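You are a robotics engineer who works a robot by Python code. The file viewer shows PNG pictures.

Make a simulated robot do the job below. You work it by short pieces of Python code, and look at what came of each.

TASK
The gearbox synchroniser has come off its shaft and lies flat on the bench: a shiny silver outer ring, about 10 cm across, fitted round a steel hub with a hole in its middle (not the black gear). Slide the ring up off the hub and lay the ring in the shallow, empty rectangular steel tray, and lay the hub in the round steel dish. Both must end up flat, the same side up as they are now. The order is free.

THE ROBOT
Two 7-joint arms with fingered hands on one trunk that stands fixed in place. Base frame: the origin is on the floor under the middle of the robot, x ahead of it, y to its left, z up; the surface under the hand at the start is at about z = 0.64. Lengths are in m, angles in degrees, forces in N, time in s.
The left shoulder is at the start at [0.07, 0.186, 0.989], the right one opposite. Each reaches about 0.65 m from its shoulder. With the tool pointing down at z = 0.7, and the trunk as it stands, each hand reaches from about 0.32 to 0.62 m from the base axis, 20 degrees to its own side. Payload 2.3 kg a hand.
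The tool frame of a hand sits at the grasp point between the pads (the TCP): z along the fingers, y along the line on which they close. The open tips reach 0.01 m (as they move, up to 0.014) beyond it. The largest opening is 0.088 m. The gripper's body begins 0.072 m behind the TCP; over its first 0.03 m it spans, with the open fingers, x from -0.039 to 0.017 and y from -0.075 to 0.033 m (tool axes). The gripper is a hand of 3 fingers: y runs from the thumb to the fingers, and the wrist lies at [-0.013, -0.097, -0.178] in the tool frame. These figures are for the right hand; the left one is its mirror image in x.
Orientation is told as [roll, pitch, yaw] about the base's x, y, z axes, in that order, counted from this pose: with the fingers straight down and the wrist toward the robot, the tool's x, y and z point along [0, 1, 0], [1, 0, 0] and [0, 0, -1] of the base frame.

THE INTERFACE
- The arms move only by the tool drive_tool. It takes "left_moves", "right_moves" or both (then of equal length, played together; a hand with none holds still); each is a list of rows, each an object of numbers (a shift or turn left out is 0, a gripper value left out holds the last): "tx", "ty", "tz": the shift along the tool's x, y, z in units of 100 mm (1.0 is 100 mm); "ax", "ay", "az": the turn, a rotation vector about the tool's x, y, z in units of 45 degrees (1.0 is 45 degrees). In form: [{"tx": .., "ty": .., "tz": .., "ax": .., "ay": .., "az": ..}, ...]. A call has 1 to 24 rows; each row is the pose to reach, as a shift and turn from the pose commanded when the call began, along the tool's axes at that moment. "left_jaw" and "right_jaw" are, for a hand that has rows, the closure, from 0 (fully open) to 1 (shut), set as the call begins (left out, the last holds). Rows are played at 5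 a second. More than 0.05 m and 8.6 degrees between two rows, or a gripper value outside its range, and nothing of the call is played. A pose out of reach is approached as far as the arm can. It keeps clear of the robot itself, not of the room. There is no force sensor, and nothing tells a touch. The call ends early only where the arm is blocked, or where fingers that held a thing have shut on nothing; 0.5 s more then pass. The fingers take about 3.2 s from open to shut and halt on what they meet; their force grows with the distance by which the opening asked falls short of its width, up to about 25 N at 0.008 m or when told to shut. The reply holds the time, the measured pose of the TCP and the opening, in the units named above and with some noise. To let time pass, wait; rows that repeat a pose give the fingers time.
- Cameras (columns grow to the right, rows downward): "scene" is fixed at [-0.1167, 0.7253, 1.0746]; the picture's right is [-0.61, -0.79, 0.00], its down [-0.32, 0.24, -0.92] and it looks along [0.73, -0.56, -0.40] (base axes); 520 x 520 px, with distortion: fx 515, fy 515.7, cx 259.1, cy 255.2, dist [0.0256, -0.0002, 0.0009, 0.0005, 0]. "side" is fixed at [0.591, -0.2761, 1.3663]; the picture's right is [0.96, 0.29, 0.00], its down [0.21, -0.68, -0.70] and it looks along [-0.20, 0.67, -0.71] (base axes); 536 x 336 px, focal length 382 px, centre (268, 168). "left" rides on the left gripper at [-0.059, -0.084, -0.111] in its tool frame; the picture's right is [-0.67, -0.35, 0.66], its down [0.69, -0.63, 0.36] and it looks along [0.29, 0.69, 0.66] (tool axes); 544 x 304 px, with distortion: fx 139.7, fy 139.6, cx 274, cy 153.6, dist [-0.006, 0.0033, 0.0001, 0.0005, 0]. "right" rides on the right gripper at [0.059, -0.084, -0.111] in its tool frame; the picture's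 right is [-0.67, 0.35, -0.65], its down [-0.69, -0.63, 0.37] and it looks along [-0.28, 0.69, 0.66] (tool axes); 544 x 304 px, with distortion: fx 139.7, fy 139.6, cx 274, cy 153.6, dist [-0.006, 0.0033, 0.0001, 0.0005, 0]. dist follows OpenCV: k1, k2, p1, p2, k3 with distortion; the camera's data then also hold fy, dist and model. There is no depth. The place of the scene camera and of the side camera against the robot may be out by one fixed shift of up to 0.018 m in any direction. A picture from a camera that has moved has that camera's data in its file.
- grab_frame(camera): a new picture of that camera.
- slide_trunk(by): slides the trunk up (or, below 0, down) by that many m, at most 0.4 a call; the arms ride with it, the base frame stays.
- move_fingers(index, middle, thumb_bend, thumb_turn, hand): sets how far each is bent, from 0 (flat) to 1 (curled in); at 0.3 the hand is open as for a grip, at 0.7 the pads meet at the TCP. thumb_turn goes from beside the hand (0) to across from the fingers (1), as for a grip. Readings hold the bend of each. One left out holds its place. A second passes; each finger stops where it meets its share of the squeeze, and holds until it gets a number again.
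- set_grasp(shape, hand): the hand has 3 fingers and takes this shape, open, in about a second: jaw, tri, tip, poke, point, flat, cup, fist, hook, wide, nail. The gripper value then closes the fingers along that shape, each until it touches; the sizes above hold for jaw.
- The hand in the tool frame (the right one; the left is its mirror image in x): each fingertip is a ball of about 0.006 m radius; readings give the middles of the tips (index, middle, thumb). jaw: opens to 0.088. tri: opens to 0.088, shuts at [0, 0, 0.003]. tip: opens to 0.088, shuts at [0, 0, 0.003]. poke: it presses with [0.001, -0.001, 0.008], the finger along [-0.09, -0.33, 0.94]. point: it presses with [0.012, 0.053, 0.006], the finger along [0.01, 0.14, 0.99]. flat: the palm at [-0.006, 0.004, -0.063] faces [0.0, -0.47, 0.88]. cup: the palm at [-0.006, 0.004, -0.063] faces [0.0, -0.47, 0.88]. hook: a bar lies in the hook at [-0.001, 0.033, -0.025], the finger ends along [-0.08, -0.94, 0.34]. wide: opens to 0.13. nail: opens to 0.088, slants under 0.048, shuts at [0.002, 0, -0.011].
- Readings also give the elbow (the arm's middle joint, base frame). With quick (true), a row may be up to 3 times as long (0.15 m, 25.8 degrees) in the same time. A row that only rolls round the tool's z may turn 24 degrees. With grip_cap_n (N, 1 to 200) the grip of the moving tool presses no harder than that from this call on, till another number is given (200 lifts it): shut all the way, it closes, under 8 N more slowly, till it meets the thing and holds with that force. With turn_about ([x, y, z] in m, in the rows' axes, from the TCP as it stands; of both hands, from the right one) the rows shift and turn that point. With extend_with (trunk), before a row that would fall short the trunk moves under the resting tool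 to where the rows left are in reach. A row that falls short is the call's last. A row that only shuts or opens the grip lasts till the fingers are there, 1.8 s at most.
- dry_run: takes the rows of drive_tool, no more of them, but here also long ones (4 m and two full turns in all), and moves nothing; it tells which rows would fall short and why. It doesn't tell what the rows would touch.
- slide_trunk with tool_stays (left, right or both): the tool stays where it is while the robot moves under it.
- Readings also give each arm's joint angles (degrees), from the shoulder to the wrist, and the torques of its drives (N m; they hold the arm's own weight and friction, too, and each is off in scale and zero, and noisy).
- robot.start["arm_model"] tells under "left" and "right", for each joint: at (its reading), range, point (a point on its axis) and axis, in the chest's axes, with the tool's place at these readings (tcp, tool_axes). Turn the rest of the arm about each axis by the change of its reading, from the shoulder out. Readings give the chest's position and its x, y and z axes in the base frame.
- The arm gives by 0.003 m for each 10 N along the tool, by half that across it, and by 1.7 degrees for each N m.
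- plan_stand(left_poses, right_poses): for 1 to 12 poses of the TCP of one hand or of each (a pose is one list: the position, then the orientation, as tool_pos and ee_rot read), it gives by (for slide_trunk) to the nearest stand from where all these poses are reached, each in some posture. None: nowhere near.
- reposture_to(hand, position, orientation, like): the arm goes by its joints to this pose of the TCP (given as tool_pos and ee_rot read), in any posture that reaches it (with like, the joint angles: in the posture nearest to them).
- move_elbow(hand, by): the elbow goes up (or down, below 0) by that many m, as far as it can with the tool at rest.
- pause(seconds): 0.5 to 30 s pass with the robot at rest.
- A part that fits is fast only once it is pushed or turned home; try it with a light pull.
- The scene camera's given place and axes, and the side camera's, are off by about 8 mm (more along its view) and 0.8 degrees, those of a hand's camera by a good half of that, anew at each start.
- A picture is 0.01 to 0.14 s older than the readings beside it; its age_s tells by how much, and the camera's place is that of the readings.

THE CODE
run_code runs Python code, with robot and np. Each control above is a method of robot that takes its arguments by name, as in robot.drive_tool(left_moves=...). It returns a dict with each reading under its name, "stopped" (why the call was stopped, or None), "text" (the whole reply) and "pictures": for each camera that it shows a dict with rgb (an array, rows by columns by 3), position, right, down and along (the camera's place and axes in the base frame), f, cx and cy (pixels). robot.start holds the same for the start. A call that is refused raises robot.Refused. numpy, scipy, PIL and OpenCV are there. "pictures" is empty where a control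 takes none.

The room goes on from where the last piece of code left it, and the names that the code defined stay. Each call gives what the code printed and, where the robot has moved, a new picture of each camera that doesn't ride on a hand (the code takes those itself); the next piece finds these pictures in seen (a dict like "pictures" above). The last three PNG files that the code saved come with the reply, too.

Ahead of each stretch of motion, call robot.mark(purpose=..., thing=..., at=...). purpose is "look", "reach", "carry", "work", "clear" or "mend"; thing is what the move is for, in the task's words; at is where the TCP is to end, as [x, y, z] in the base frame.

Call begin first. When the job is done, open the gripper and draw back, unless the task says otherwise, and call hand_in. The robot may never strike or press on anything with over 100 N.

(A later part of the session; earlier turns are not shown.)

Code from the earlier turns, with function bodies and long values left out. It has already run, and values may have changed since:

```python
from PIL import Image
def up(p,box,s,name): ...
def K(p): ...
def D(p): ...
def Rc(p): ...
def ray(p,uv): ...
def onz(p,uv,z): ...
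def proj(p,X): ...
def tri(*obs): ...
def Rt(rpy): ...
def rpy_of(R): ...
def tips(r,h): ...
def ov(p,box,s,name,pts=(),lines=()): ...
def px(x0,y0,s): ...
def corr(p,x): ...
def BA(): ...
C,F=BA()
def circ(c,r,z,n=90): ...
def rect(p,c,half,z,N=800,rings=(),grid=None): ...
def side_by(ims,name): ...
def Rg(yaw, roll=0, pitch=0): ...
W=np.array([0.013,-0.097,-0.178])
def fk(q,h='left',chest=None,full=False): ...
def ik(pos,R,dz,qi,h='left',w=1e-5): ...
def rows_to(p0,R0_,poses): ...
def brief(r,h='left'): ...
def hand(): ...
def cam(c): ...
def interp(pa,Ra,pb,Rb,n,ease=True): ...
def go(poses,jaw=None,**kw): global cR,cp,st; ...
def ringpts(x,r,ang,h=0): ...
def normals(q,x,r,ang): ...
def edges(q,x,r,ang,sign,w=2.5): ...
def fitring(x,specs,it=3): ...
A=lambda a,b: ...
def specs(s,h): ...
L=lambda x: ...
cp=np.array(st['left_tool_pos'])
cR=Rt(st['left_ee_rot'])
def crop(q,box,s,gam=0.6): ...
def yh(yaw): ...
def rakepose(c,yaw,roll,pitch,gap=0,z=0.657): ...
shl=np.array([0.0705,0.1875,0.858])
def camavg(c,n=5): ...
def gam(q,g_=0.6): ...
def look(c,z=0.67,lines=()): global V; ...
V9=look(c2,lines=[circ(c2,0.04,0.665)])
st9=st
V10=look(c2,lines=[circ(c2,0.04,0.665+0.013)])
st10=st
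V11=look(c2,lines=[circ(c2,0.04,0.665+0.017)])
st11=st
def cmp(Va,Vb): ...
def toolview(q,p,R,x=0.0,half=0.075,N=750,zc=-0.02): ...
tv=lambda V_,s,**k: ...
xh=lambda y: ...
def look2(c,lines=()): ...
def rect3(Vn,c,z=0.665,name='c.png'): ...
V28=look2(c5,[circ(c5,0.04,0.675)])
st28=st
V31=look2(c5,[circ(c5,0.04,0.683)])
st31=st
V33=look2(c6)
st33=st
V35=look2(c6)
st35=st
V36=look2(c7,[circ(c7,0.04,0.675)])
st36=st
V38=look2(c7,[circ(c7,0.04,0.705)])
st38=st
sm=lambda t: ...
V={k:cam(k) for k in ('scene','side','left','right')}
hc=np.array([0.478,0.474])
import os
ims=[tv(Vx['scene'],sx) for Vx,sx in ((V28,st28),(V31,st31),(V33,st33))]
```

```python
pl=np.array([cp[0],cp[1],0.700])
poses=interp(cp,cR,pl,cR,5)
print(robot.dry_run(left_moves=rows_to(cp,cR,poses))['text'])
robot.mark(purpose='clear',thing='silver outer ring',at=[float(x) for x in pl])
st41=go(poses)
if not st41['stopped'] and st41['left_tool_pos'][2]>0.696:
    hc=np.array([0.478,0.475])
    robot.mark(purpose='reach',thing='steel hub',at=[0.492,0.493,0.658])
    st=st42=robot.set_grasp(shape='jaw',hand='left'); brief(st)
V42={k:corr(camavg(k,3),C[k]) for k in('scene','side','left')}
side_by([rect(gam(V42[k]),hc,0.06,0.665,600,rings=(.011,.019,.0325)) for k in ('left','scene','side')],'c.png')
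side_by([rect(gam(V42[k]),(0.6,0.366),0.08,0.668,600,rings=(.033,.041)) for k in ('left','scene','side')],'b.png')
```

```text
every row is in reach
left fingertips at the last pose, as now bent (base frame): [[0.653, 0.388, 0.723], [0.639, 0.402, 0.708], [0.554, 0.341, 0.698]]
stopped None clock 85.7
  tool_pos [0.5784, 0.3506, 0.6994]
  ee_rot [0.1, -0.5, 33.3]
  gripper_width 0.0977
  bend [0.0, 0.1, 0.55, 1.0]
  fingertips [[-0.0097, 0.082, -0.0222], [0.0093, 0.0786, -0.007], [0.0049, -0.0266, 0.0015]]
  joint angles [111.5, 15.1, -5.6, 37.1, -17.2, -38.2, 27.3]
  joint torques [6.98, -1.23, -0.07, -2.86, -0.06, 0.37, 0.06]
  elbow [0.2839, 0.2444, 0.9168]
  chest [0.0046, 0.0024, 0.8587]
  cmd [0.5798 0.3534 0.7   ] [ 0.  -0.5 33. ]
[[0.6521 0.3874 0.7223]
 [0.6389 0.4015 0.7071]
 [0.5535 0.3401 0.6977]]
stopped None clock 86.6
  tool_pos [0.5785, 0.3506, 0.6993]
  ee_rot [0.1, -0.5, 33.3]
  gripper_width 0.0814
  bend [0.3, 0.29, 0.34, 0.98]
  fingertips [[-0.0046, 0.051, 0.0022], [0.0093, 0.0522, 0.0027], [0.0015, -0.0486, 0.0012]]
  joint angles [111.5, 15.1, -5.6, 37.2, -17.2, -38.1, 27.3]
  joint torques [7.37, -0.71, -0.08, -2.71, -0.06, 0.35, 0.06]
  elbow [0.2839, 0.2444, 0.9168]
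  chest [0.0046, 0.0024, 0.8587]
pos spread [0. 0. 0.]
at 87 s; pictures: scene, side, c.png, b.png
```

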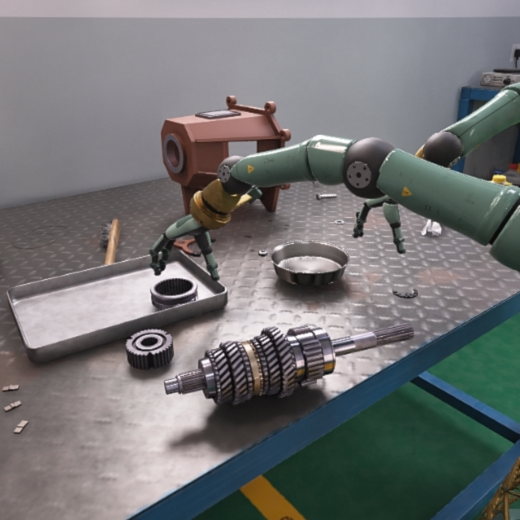

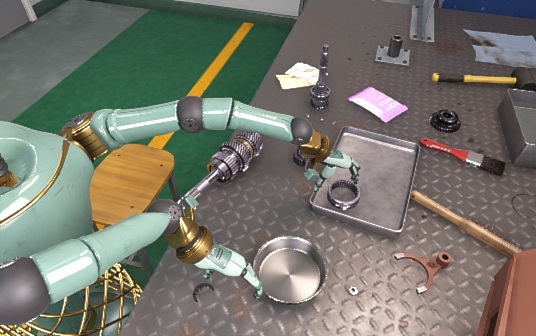

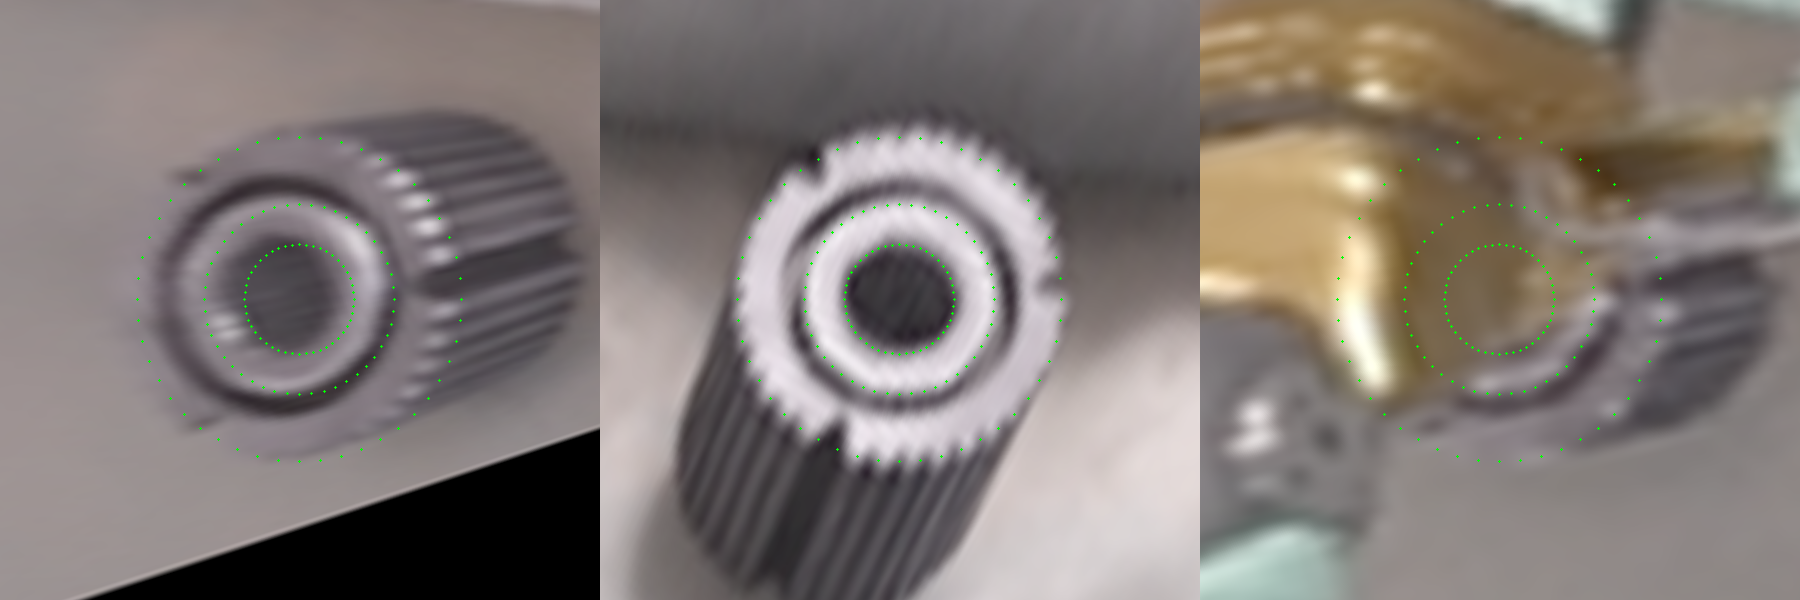

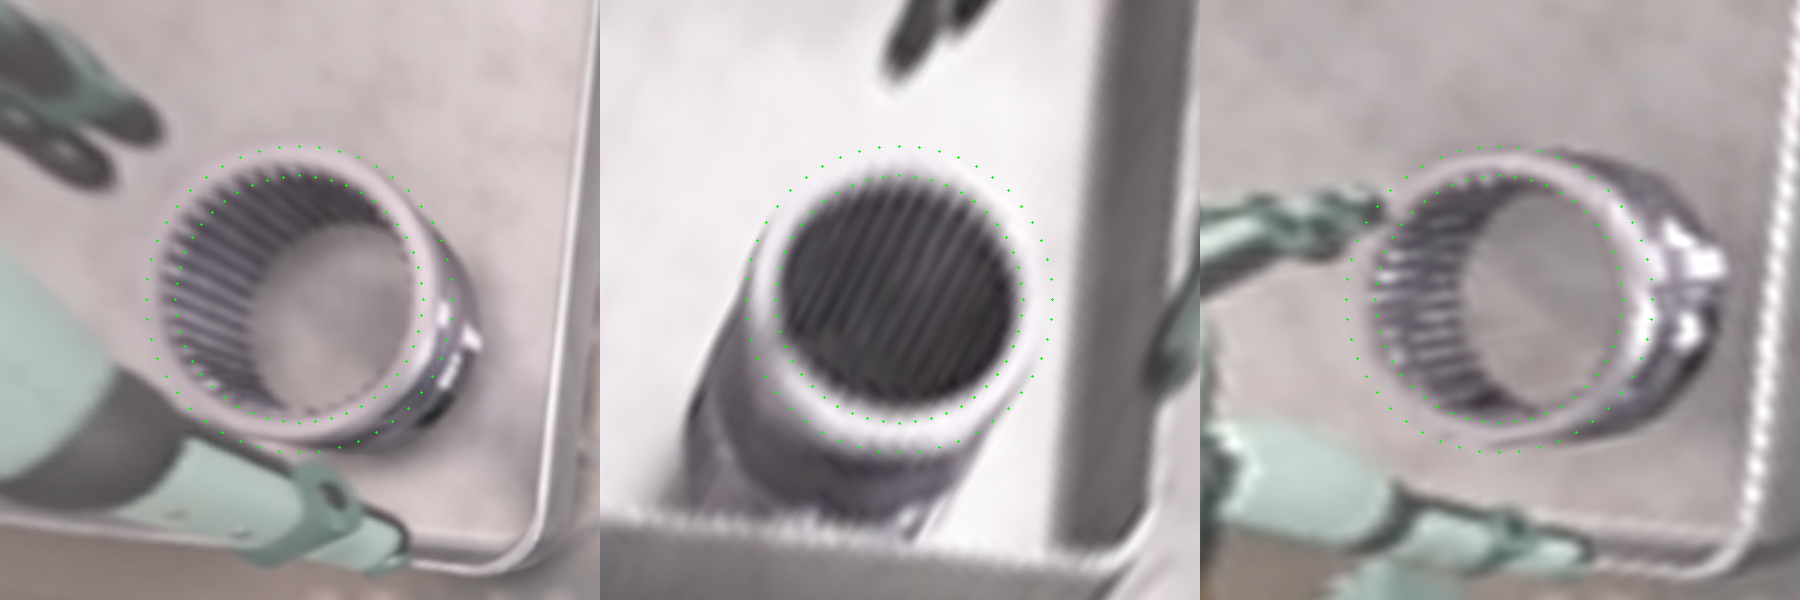

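```python
hc=np.array([0.4783,0.4762,0.666])
Rh=Rg(52,0,-3)
off=np.array([0.001,0.002,0.0005])
ph=hc+0.0225*yh(52)+off; ph[2]=0.683
n=11
poses=[]
for i,(p,R) in enumerate(interp(cp,cR,ph,Rh,n)):
    t=(i+1)/n; p=p.copy(); p[2]=cp[2]+(ph[2]-cp[2])*sm(np.clip((t-0.4)/0.6,0,1)); poses.append((p,R))
rp=np.array(st['right_tool_pos']); rR=Rt(st['right_ee_rot'])
rposes=interp(rp,rR,np.array([0.43,-0.14,0.735]),rR,n)
rrows=rows_to(rp,rR,rposes)
print(np.linalg.norm(ph+Rh@W-shl))
d=robot.dry_run(left_moves=rows_to(cp,cR,poses),right_moves=rrows); print(d['text'])
print(robot.dry_run(left_moves=rows_to(cp,cR,poses+[(ph-[0,0,0.025],Rh),(ph+[0,0,0.03],Rh)]))['text'])
if d['text'].startswith('every row'):
    robot.mark(purpose='reach',thing='steel hub',at=[float(ph[0]),float(ph[1]),0.659])
    st43=go(poses,jaw=0.66,right_moves=rrows)
    print(st['right_tool_pos'],st['right_elbow'])
    V43=look2(hc,lines=[circ(hc,0.011,0.666),circ(hc,0.0325,0.666)]); rect3(V43,hc,0.666)
```

```text
0.4356786794059869
every row is in reach
left fingertips at the last pose, as now bent (base frame): [[0.526, 0.53, 0.678], [0.515, 0.539, 0.677], [0.461, 0.453, 0.684]]
right fingertips at the last pose, as now bent (base frame): [[0.478, -0.136, 0.733], [0.479, -0.15, 0.732], [0.379, -0.141, 0.734]]
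every row is in reach
left fingertips at the last pose, as now bent (base frame): [[0.526, 0.53, 0.708], [0.515, 0.539, 0.707], [0.461, 0.453, 0.714]]
stopped None clock 90.3
  tool_pos [0.4929, 0.4939, 0.6829]
  ee_rot [-0.3, 3.0, 52.2]
  gripper_width 0.0282
  bend [0.56, 0.56, 0.57, 1.0]
  fingertips [[-0.0051, 0.0215, 0.0046], [0.0088, 0.0212, 0.0043], [-0.0003, -0.0205, 0.0031]]
  joint angles [113.9, 32.7, -12.5, 38.7, -16.2, -39.2, 27.0]
  joint torques [5.97, -2.13, -0.11, -2.88, -0.05, 0.24, 0.09]
  elbow [0.2554, 0.314, 0.9142]
  chest [0.0029, 0.0017, 0.8586]
  cmd [0.4932 0.4959 0.683 ] [ 0.  3. 52.]
[[0.51   0.5075 0.6772]
 [0.4988 0.5158 0.6775]
 [0.4805 0.4774 0.6809]]
[0.4275, -0.1416, 0.7343] [0.2144, -0.3202, 0.9758]
pos spread [0. 0. 0.]
at 90 s; pictures: scene, side, a.png, b.png, c.png
```

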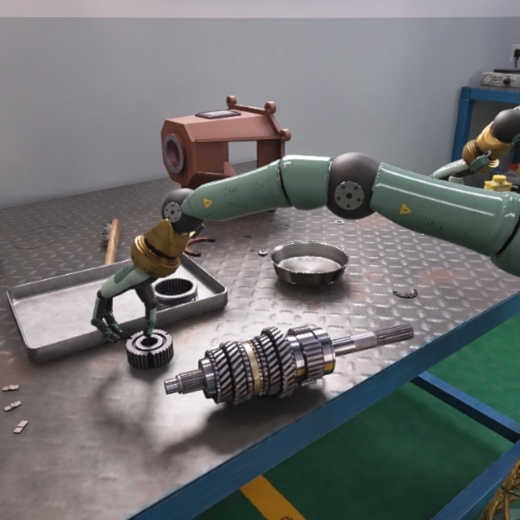

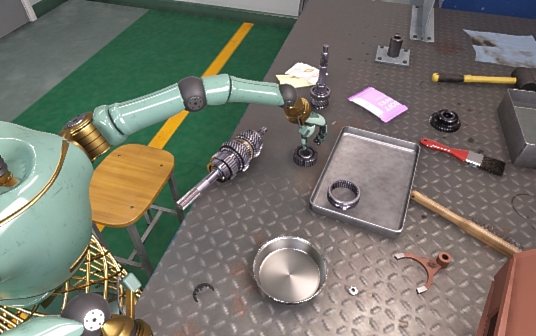

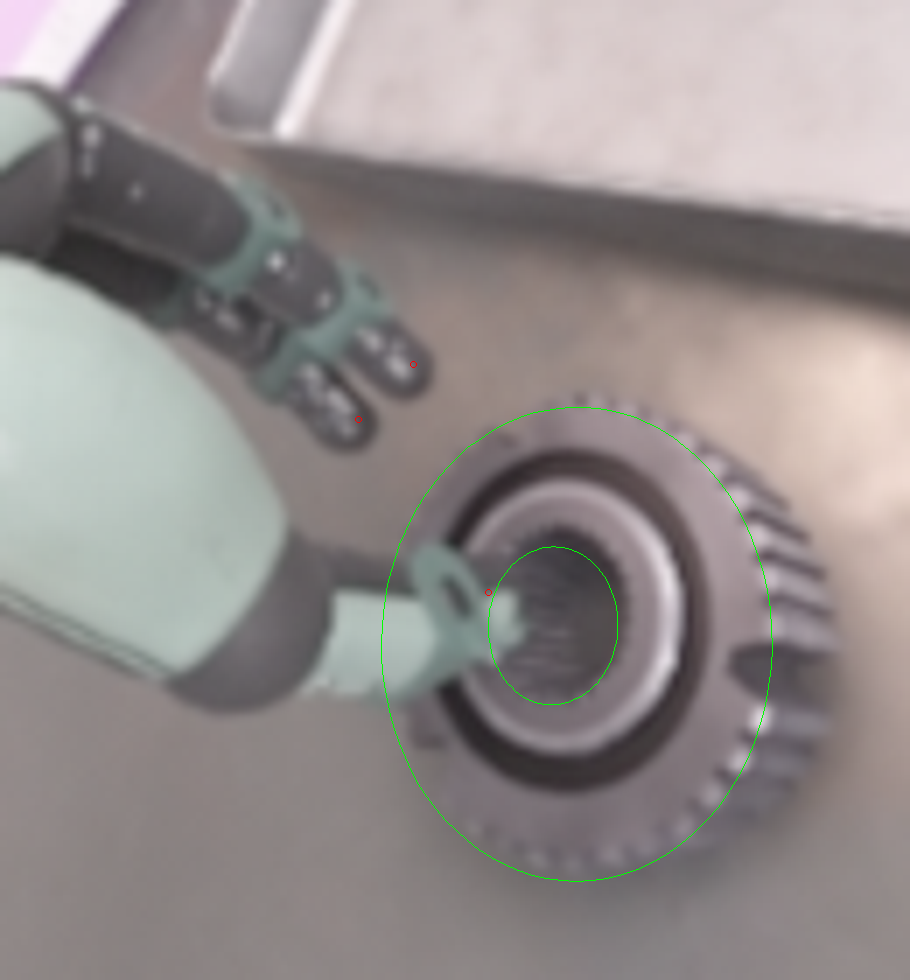

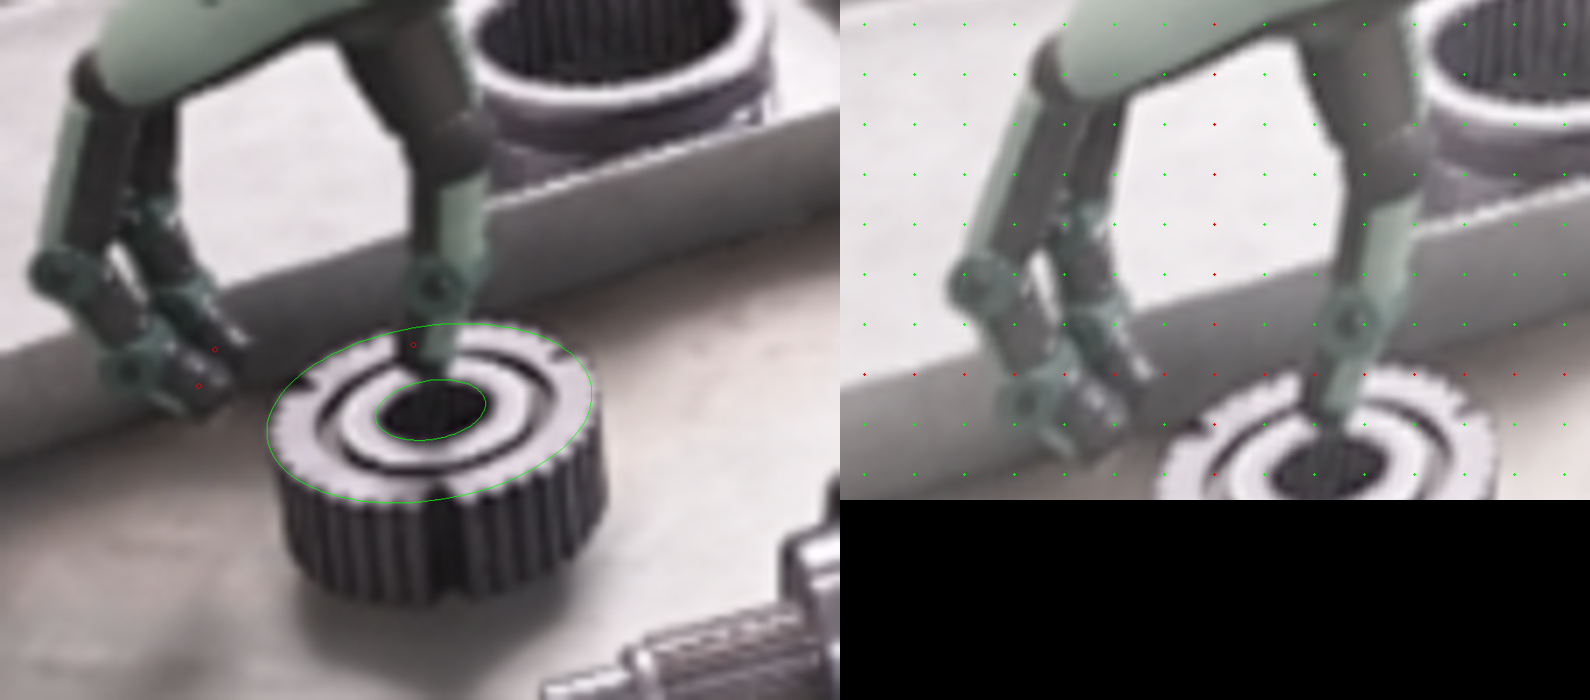

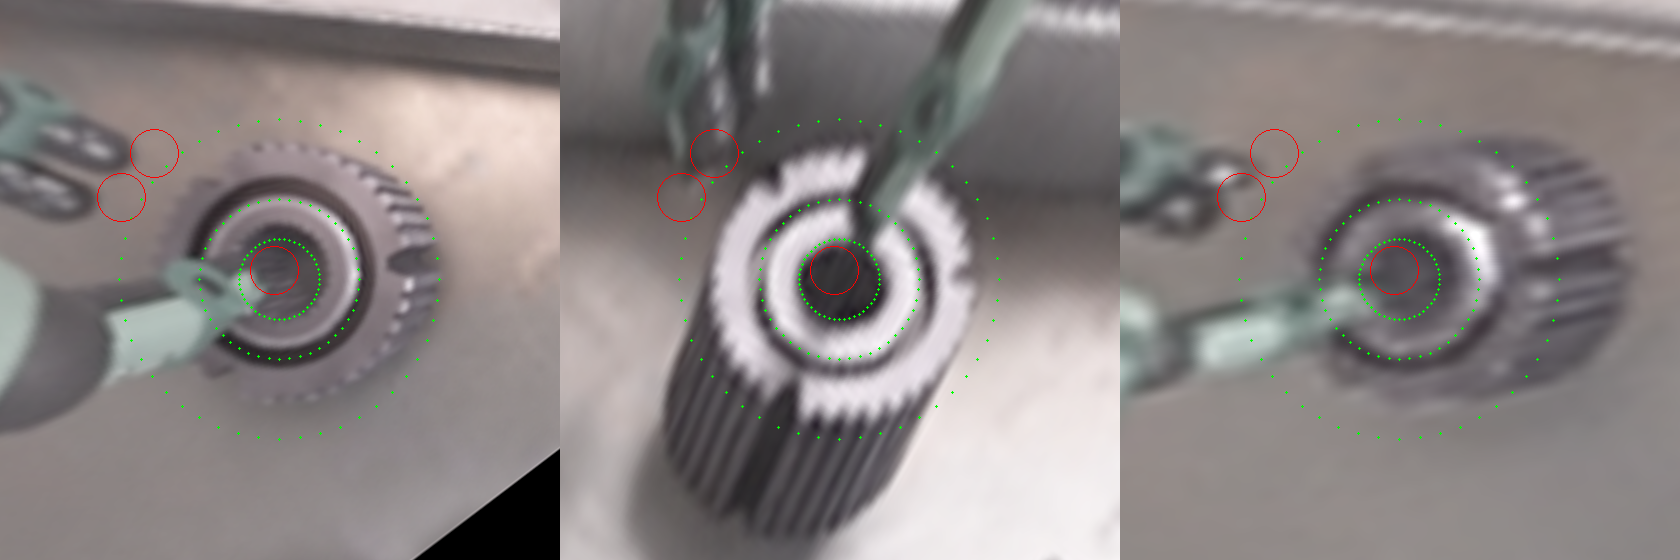

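```python
pg=cp+0.0012*yh(52); pg[2]=0.6598
robot.mark(purpose='reach',thing='steel hub',at=[float(x) for x in pg])
st44=go(interp(cp,cR,pg,Rh,5))
V44={k:corr(camavg(k,2),C[k]) for k in('scene','left')}
ft=np.array(st44['left_fingertips'])-np.array(st43['left_fingertips'])
print(ft)
if not st44['stopped'] and abs(st44['left_tool_pos'][2]-pg[2])<0.0015 and np.abs(ft).max()<0.003:
    st45=go([(cp,cR)],jaw=1.0)
V45=look2(hc,lines=[circ(hc,0.011,0.666),circ(hc,0.0325,0.666)]); rect3(V45,hc,0.666)
```

```text
stopped None clock 91.7
  tool_pos [0.4921, 0.4945, 0.6599]
  ee_rot [-0.3, 3.0, 52.2]
  gripper_width 0.0282
  bend [0.56, 0.56, 0.57, 1.0]
  fingertips [[-0.0051, 0.0215, 0.0046], [0.0088, 0.0212, 0.0043], [-0.0003, -0.0205, 0.0031]]
  joint angles [109.1, 33.2, -11.1, 36.9, -15.3, -36.9, 27.3]
  joint torques [6.0, -1.58, -0.27, -2.37, -0.07, 0.4, 0.09]
  elbow [0.2552, 0.3139, 0.8982]
  chest [0.003, 0.0017, 0.8586]
  cmd [0.4939 0.4969 0.6598] [-0.  3. 52.]
[[0.5092 0.5081 0.6542]
 [0.498  0.5164 0.6545]
 [0.4797 0.478  0.6579]]
pos spread [0. 0. 0.]
[[0. 0. 0.]
 [0. 0. 0.]
 [0. 0. 0.]]
stopped None clock 93.2
  tool_pos [0.4924, 0.4946, 0.6595]
  ee_rot [-0.2, 3.0, 52.2]
  gripper_width 0.0114
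  bend [0.67, 0.65, 0.62, 1.0]
  fingertips [[-0.0029, 0.0104, 0.0035], [0.0086, 0.0109, 0.0032], [-0.0011, -0.0137, 0.0014]]
  joint angles [109.2, 33.2, -11.2, 37.1, -15.3, -36.7, 27.3]
  joint torques [6.72, -0.81, -0.13, -2.89, -0.12, 0.38, 0.03]
  elbow [0.2552, 0.3139, 0.8982]
  chest [0.0032, 0.0018, 0.8586]
  cmd [0.4939 0.4969 0.6598] [-0.  3. 52.]
[[0.501  0.5009 0.6555]
 [0.4922 0.5083 0.6557]
 [0.4848 0.4831 0.6588]]
pos spread [0. 0. 0.]
at 93 s; pictures: scene, side, a.png, b.png, c.png
```

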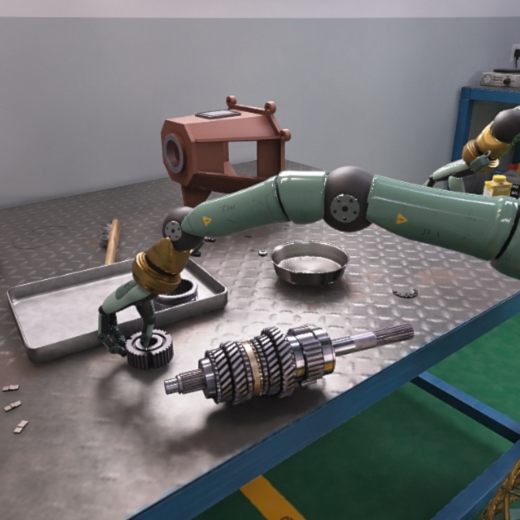

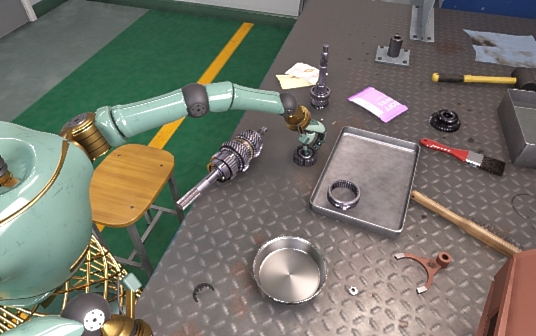

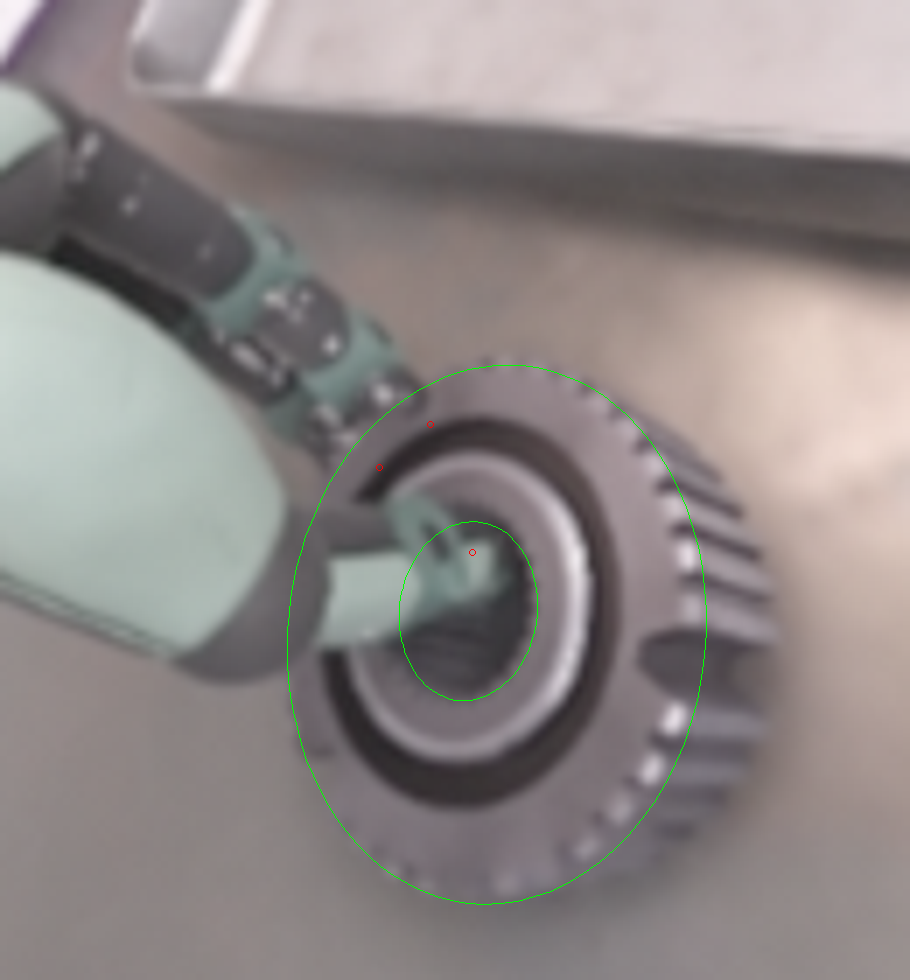

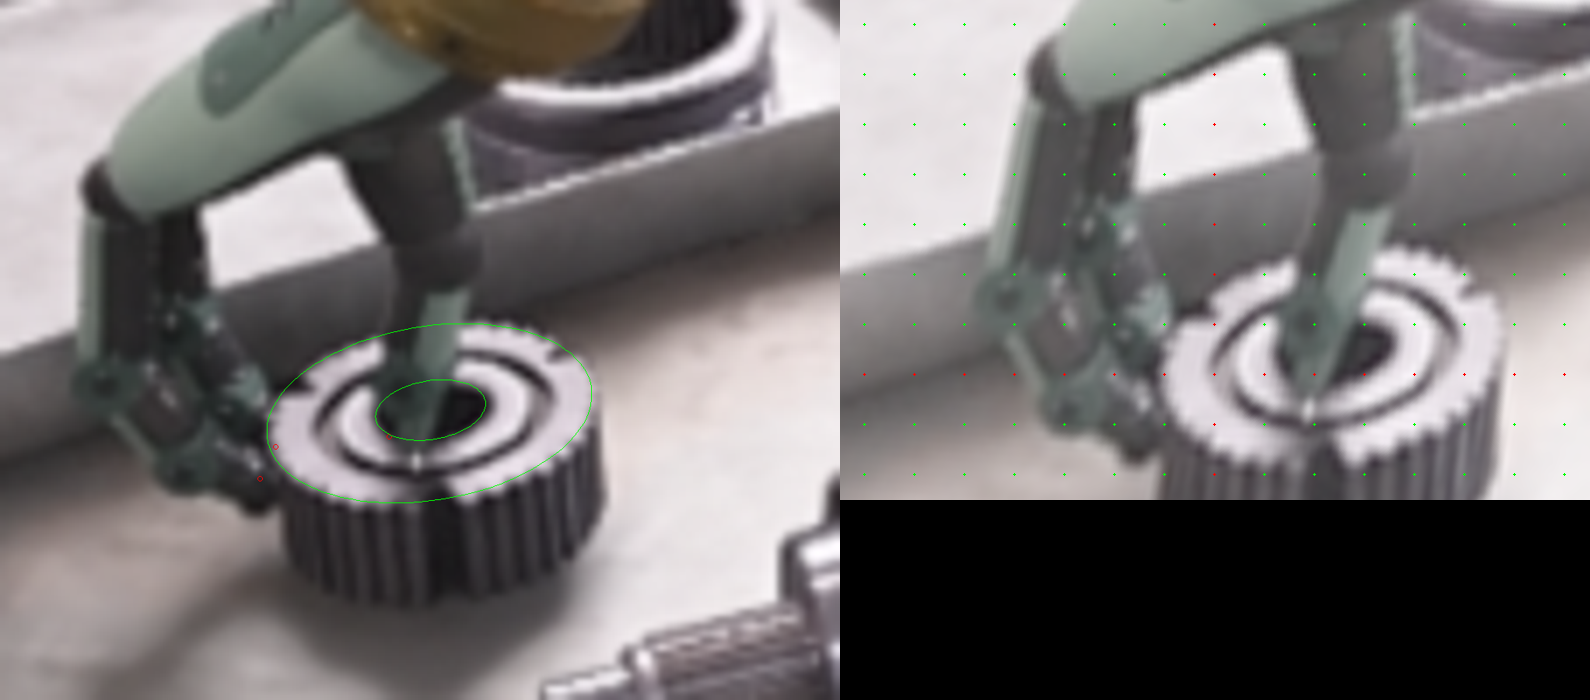

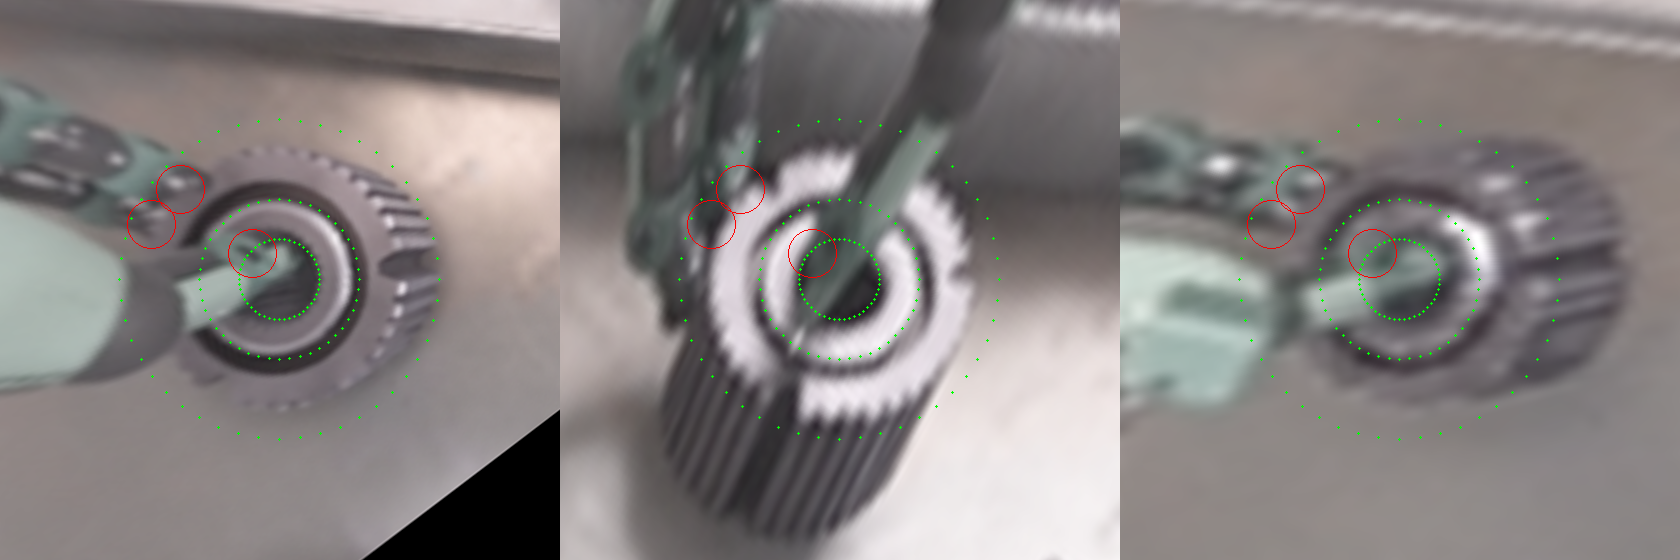

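```python
dc=np.array([0.5285,0.116])
robot.mark(purpose='carry',thing='steel hub',at=[0.55,0.12,0.67])
st46=go(interp(cp,cR,cp+[0,0,0.012],cR,6))
V46=look2(hc,lines=[circ(hc,0.011,0.678),circ(hc,0.0325,0.678)]); cmp(V45,V46)
```

```text
stopped None clock 95.2
  tool_pos [0.4927, 0.4947, 0.6708]
  ee_rot [-0.2, 2.8, 52.2]
  gripper_width 0.0105
  bend [0.66, 0.66, 0.62, 1.0]
  fingertips [[-0.0024, 0.0118, 0.0031], [0.0086, 0.0109, 0.0032], [-0.0005, -0.0149, 0.0014]]
  joint angles [112.5, 32.7, -12.6, 39.5, -16.0, -37.1, 27.6]
  joint torques [8.34, -2.56, -0.24, -3.99, -0.1, 0.64, 0.11]
  elbow [0.2569, 0.3148, 0.9098]
  chest [0.0054, 0.0019, 0.859]
  cmd [0.4939 0.4969 0.6718] [-0.  3. 52.]
[[0.5017 0.5024 0.6671]
 [0.4925 0.5084 0.667 ]
 [0.4839 0.4826 0.6701]]
pos spread [0. 0. 0.]
at 95 s; pictures: scene, side, c.png, b.png, a.png
```

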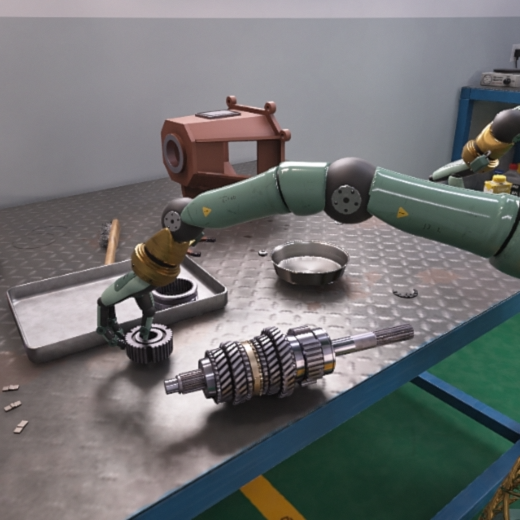

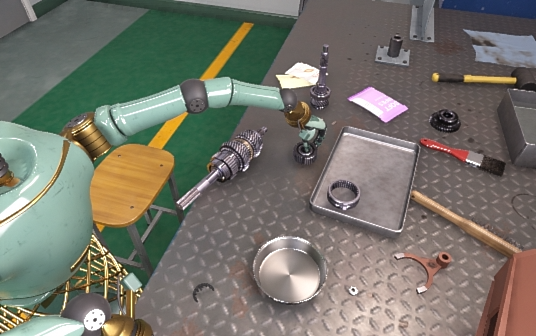

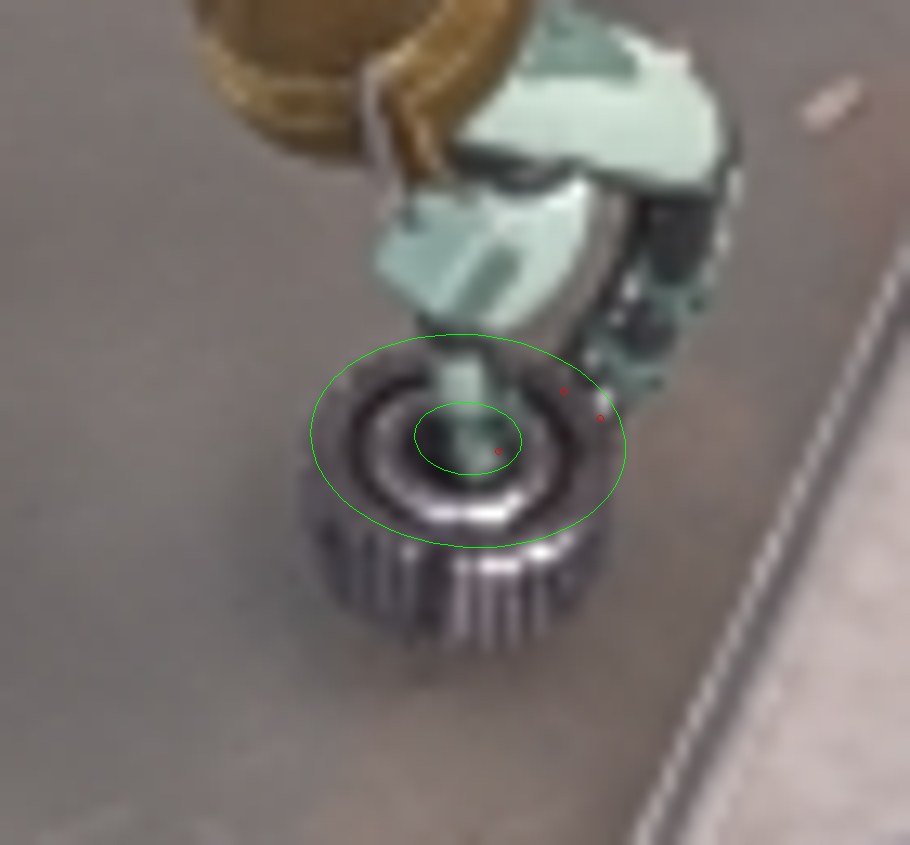

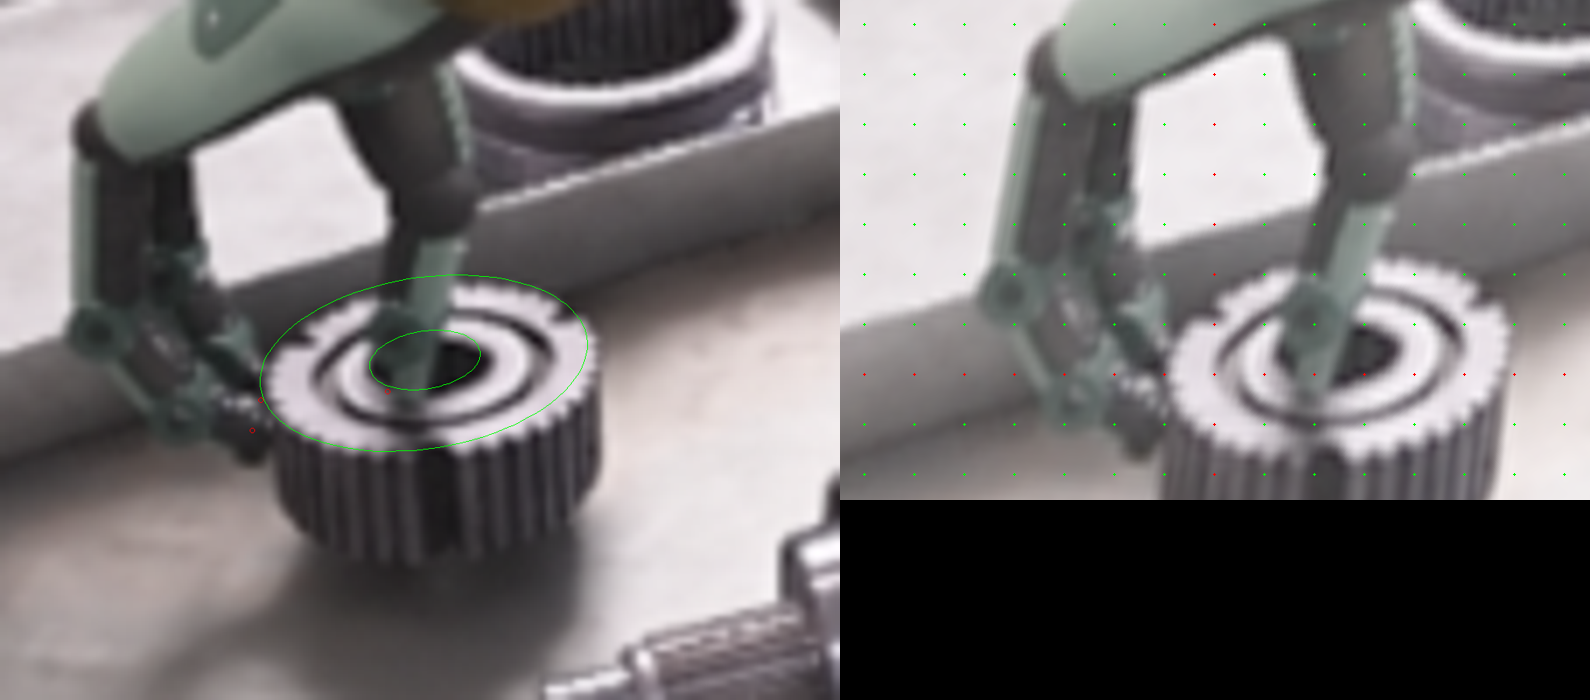

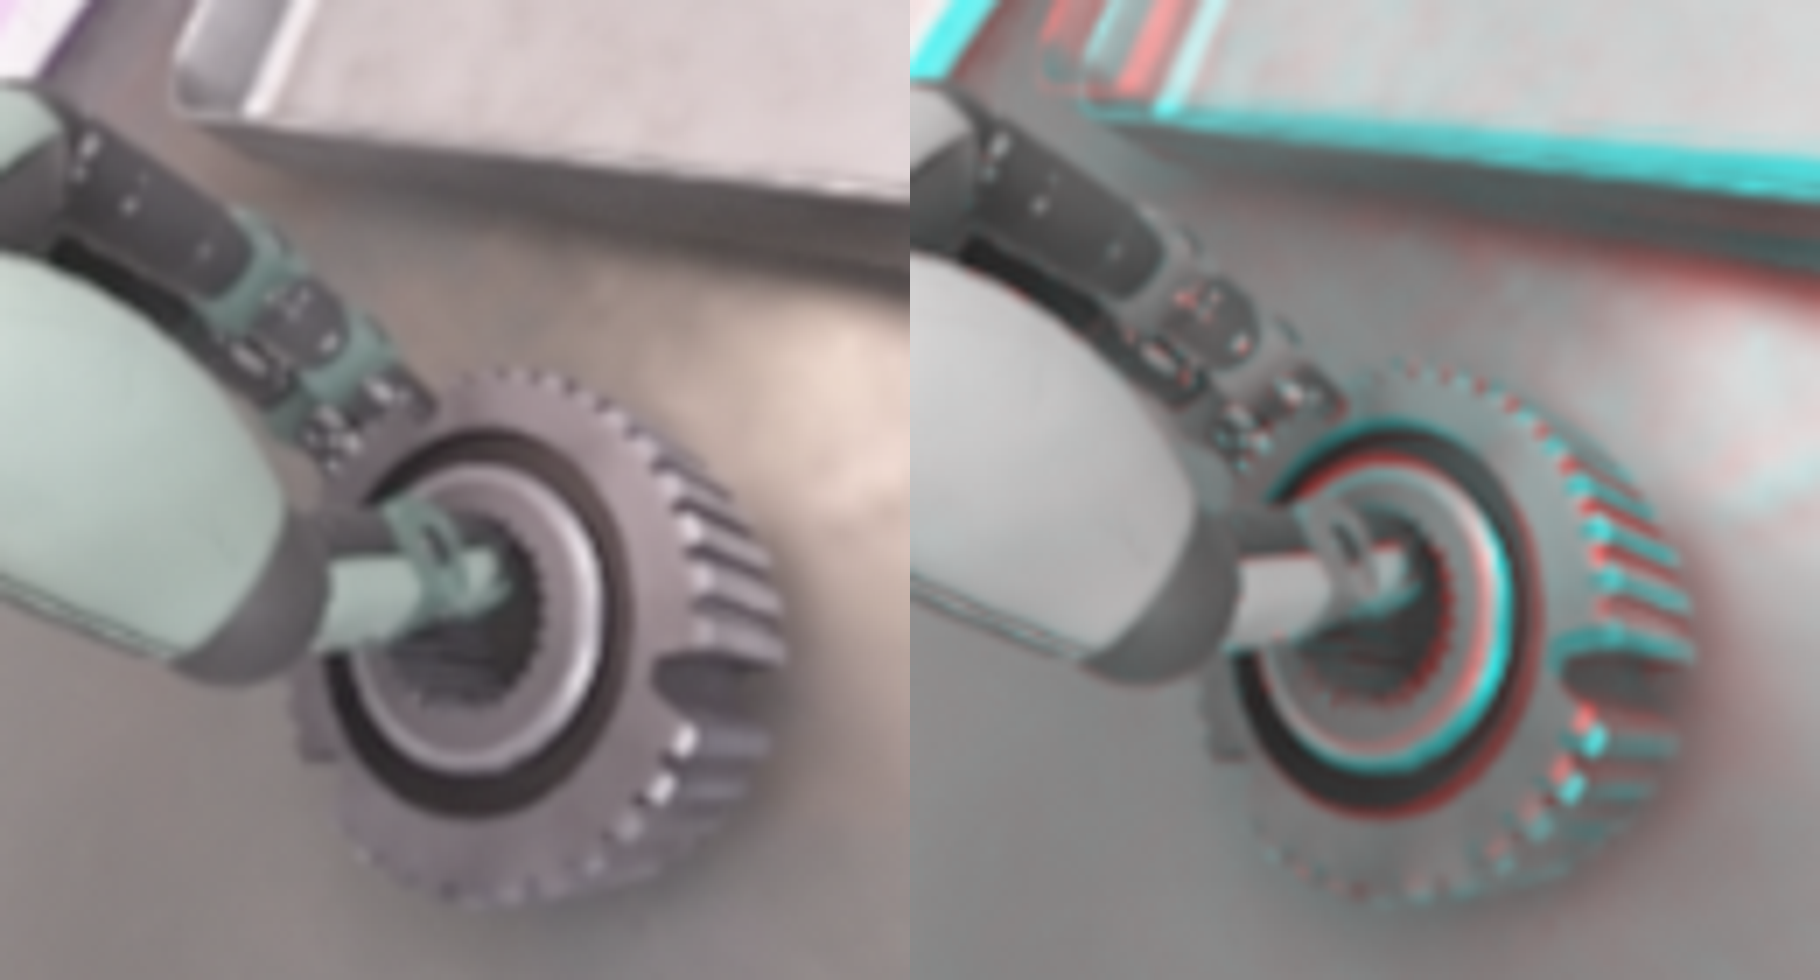

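```python
V47={k:corr(camavg(k,2),C[k]) for k in('scene','side','left','right')}
cmp(V46,V47)
side_by([rect(gam(V47[k]),dc,0.1,0.68,560,rings=(.074,)) for k in ('scene','side','right')],'b.png')
side_by([rect(gam(V47[k]),dc,0.1,0.651,560,rings=(.002,.062,)) for k in ('scene','side','right')],'c.png')
from scipy.interpolate import PchipInterpolator as PC
hub_t=cR.T@(np.r_[hc[:2],cp[2]]+[0.001,0.002,0]-cp)   # hub axis in tool frame
print(hub_t)
ys=np.array([0.476,0.42,0.31,0.235,0.17,0.116]); s_=(0.476-ys)/0.36
X=PC(s_,[0.4783,0.470,0.470,0.487,0.509,0.5285]); Z=PC(s_,[cp[2],0.682,0.703,0.714,0.716,0.712])
n=22; carry=[]
for i in range(1,n+1):
    s=sm(i/n); R=Rg(52+(12-52)*s,0,-3-1*s)
    carry.append((np.array([X(s)+0.001,0.4762-0.3602*s+0.002,Z(s)])-R@hub_t,R))
print([round(float(np.linalg.norm(p+R@W-shl)),3) for p,R in carry])
print(carry[0][0],carry[-1][0])
print(robot.dry_run(left_moves=rows_to(cp,cR,carry+[(carry[-1][0]-[0,0,0.05],carry[-1][1])]))['text'])
```

```text
pos spread [0. 0. 0.]
[-0.     -0.0237  0.0012]
[0.435, 0.431, 0.423, 0.414, 0.404, 0.395, 0.386, 0.376, 0.368, 0.36, 0.354, 0.354, 0.358, 0.362, 0.368, 0.376, 0.383, 0.39, 0.396, 0.401, 0.404, 0.405]
[0.4935 0.4946 0.6722] [0.5527 0.1229 0.7116]
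every row is in reach
left fingertips at the last pose, as now bent (base frame): [[0.564, 0.12, 0.658], [0.562, 0.132, 0.658], [0.538, 0.118, 0.661]]
at 95 s; pictures: scene, side, a.png, b.png, c.png
```

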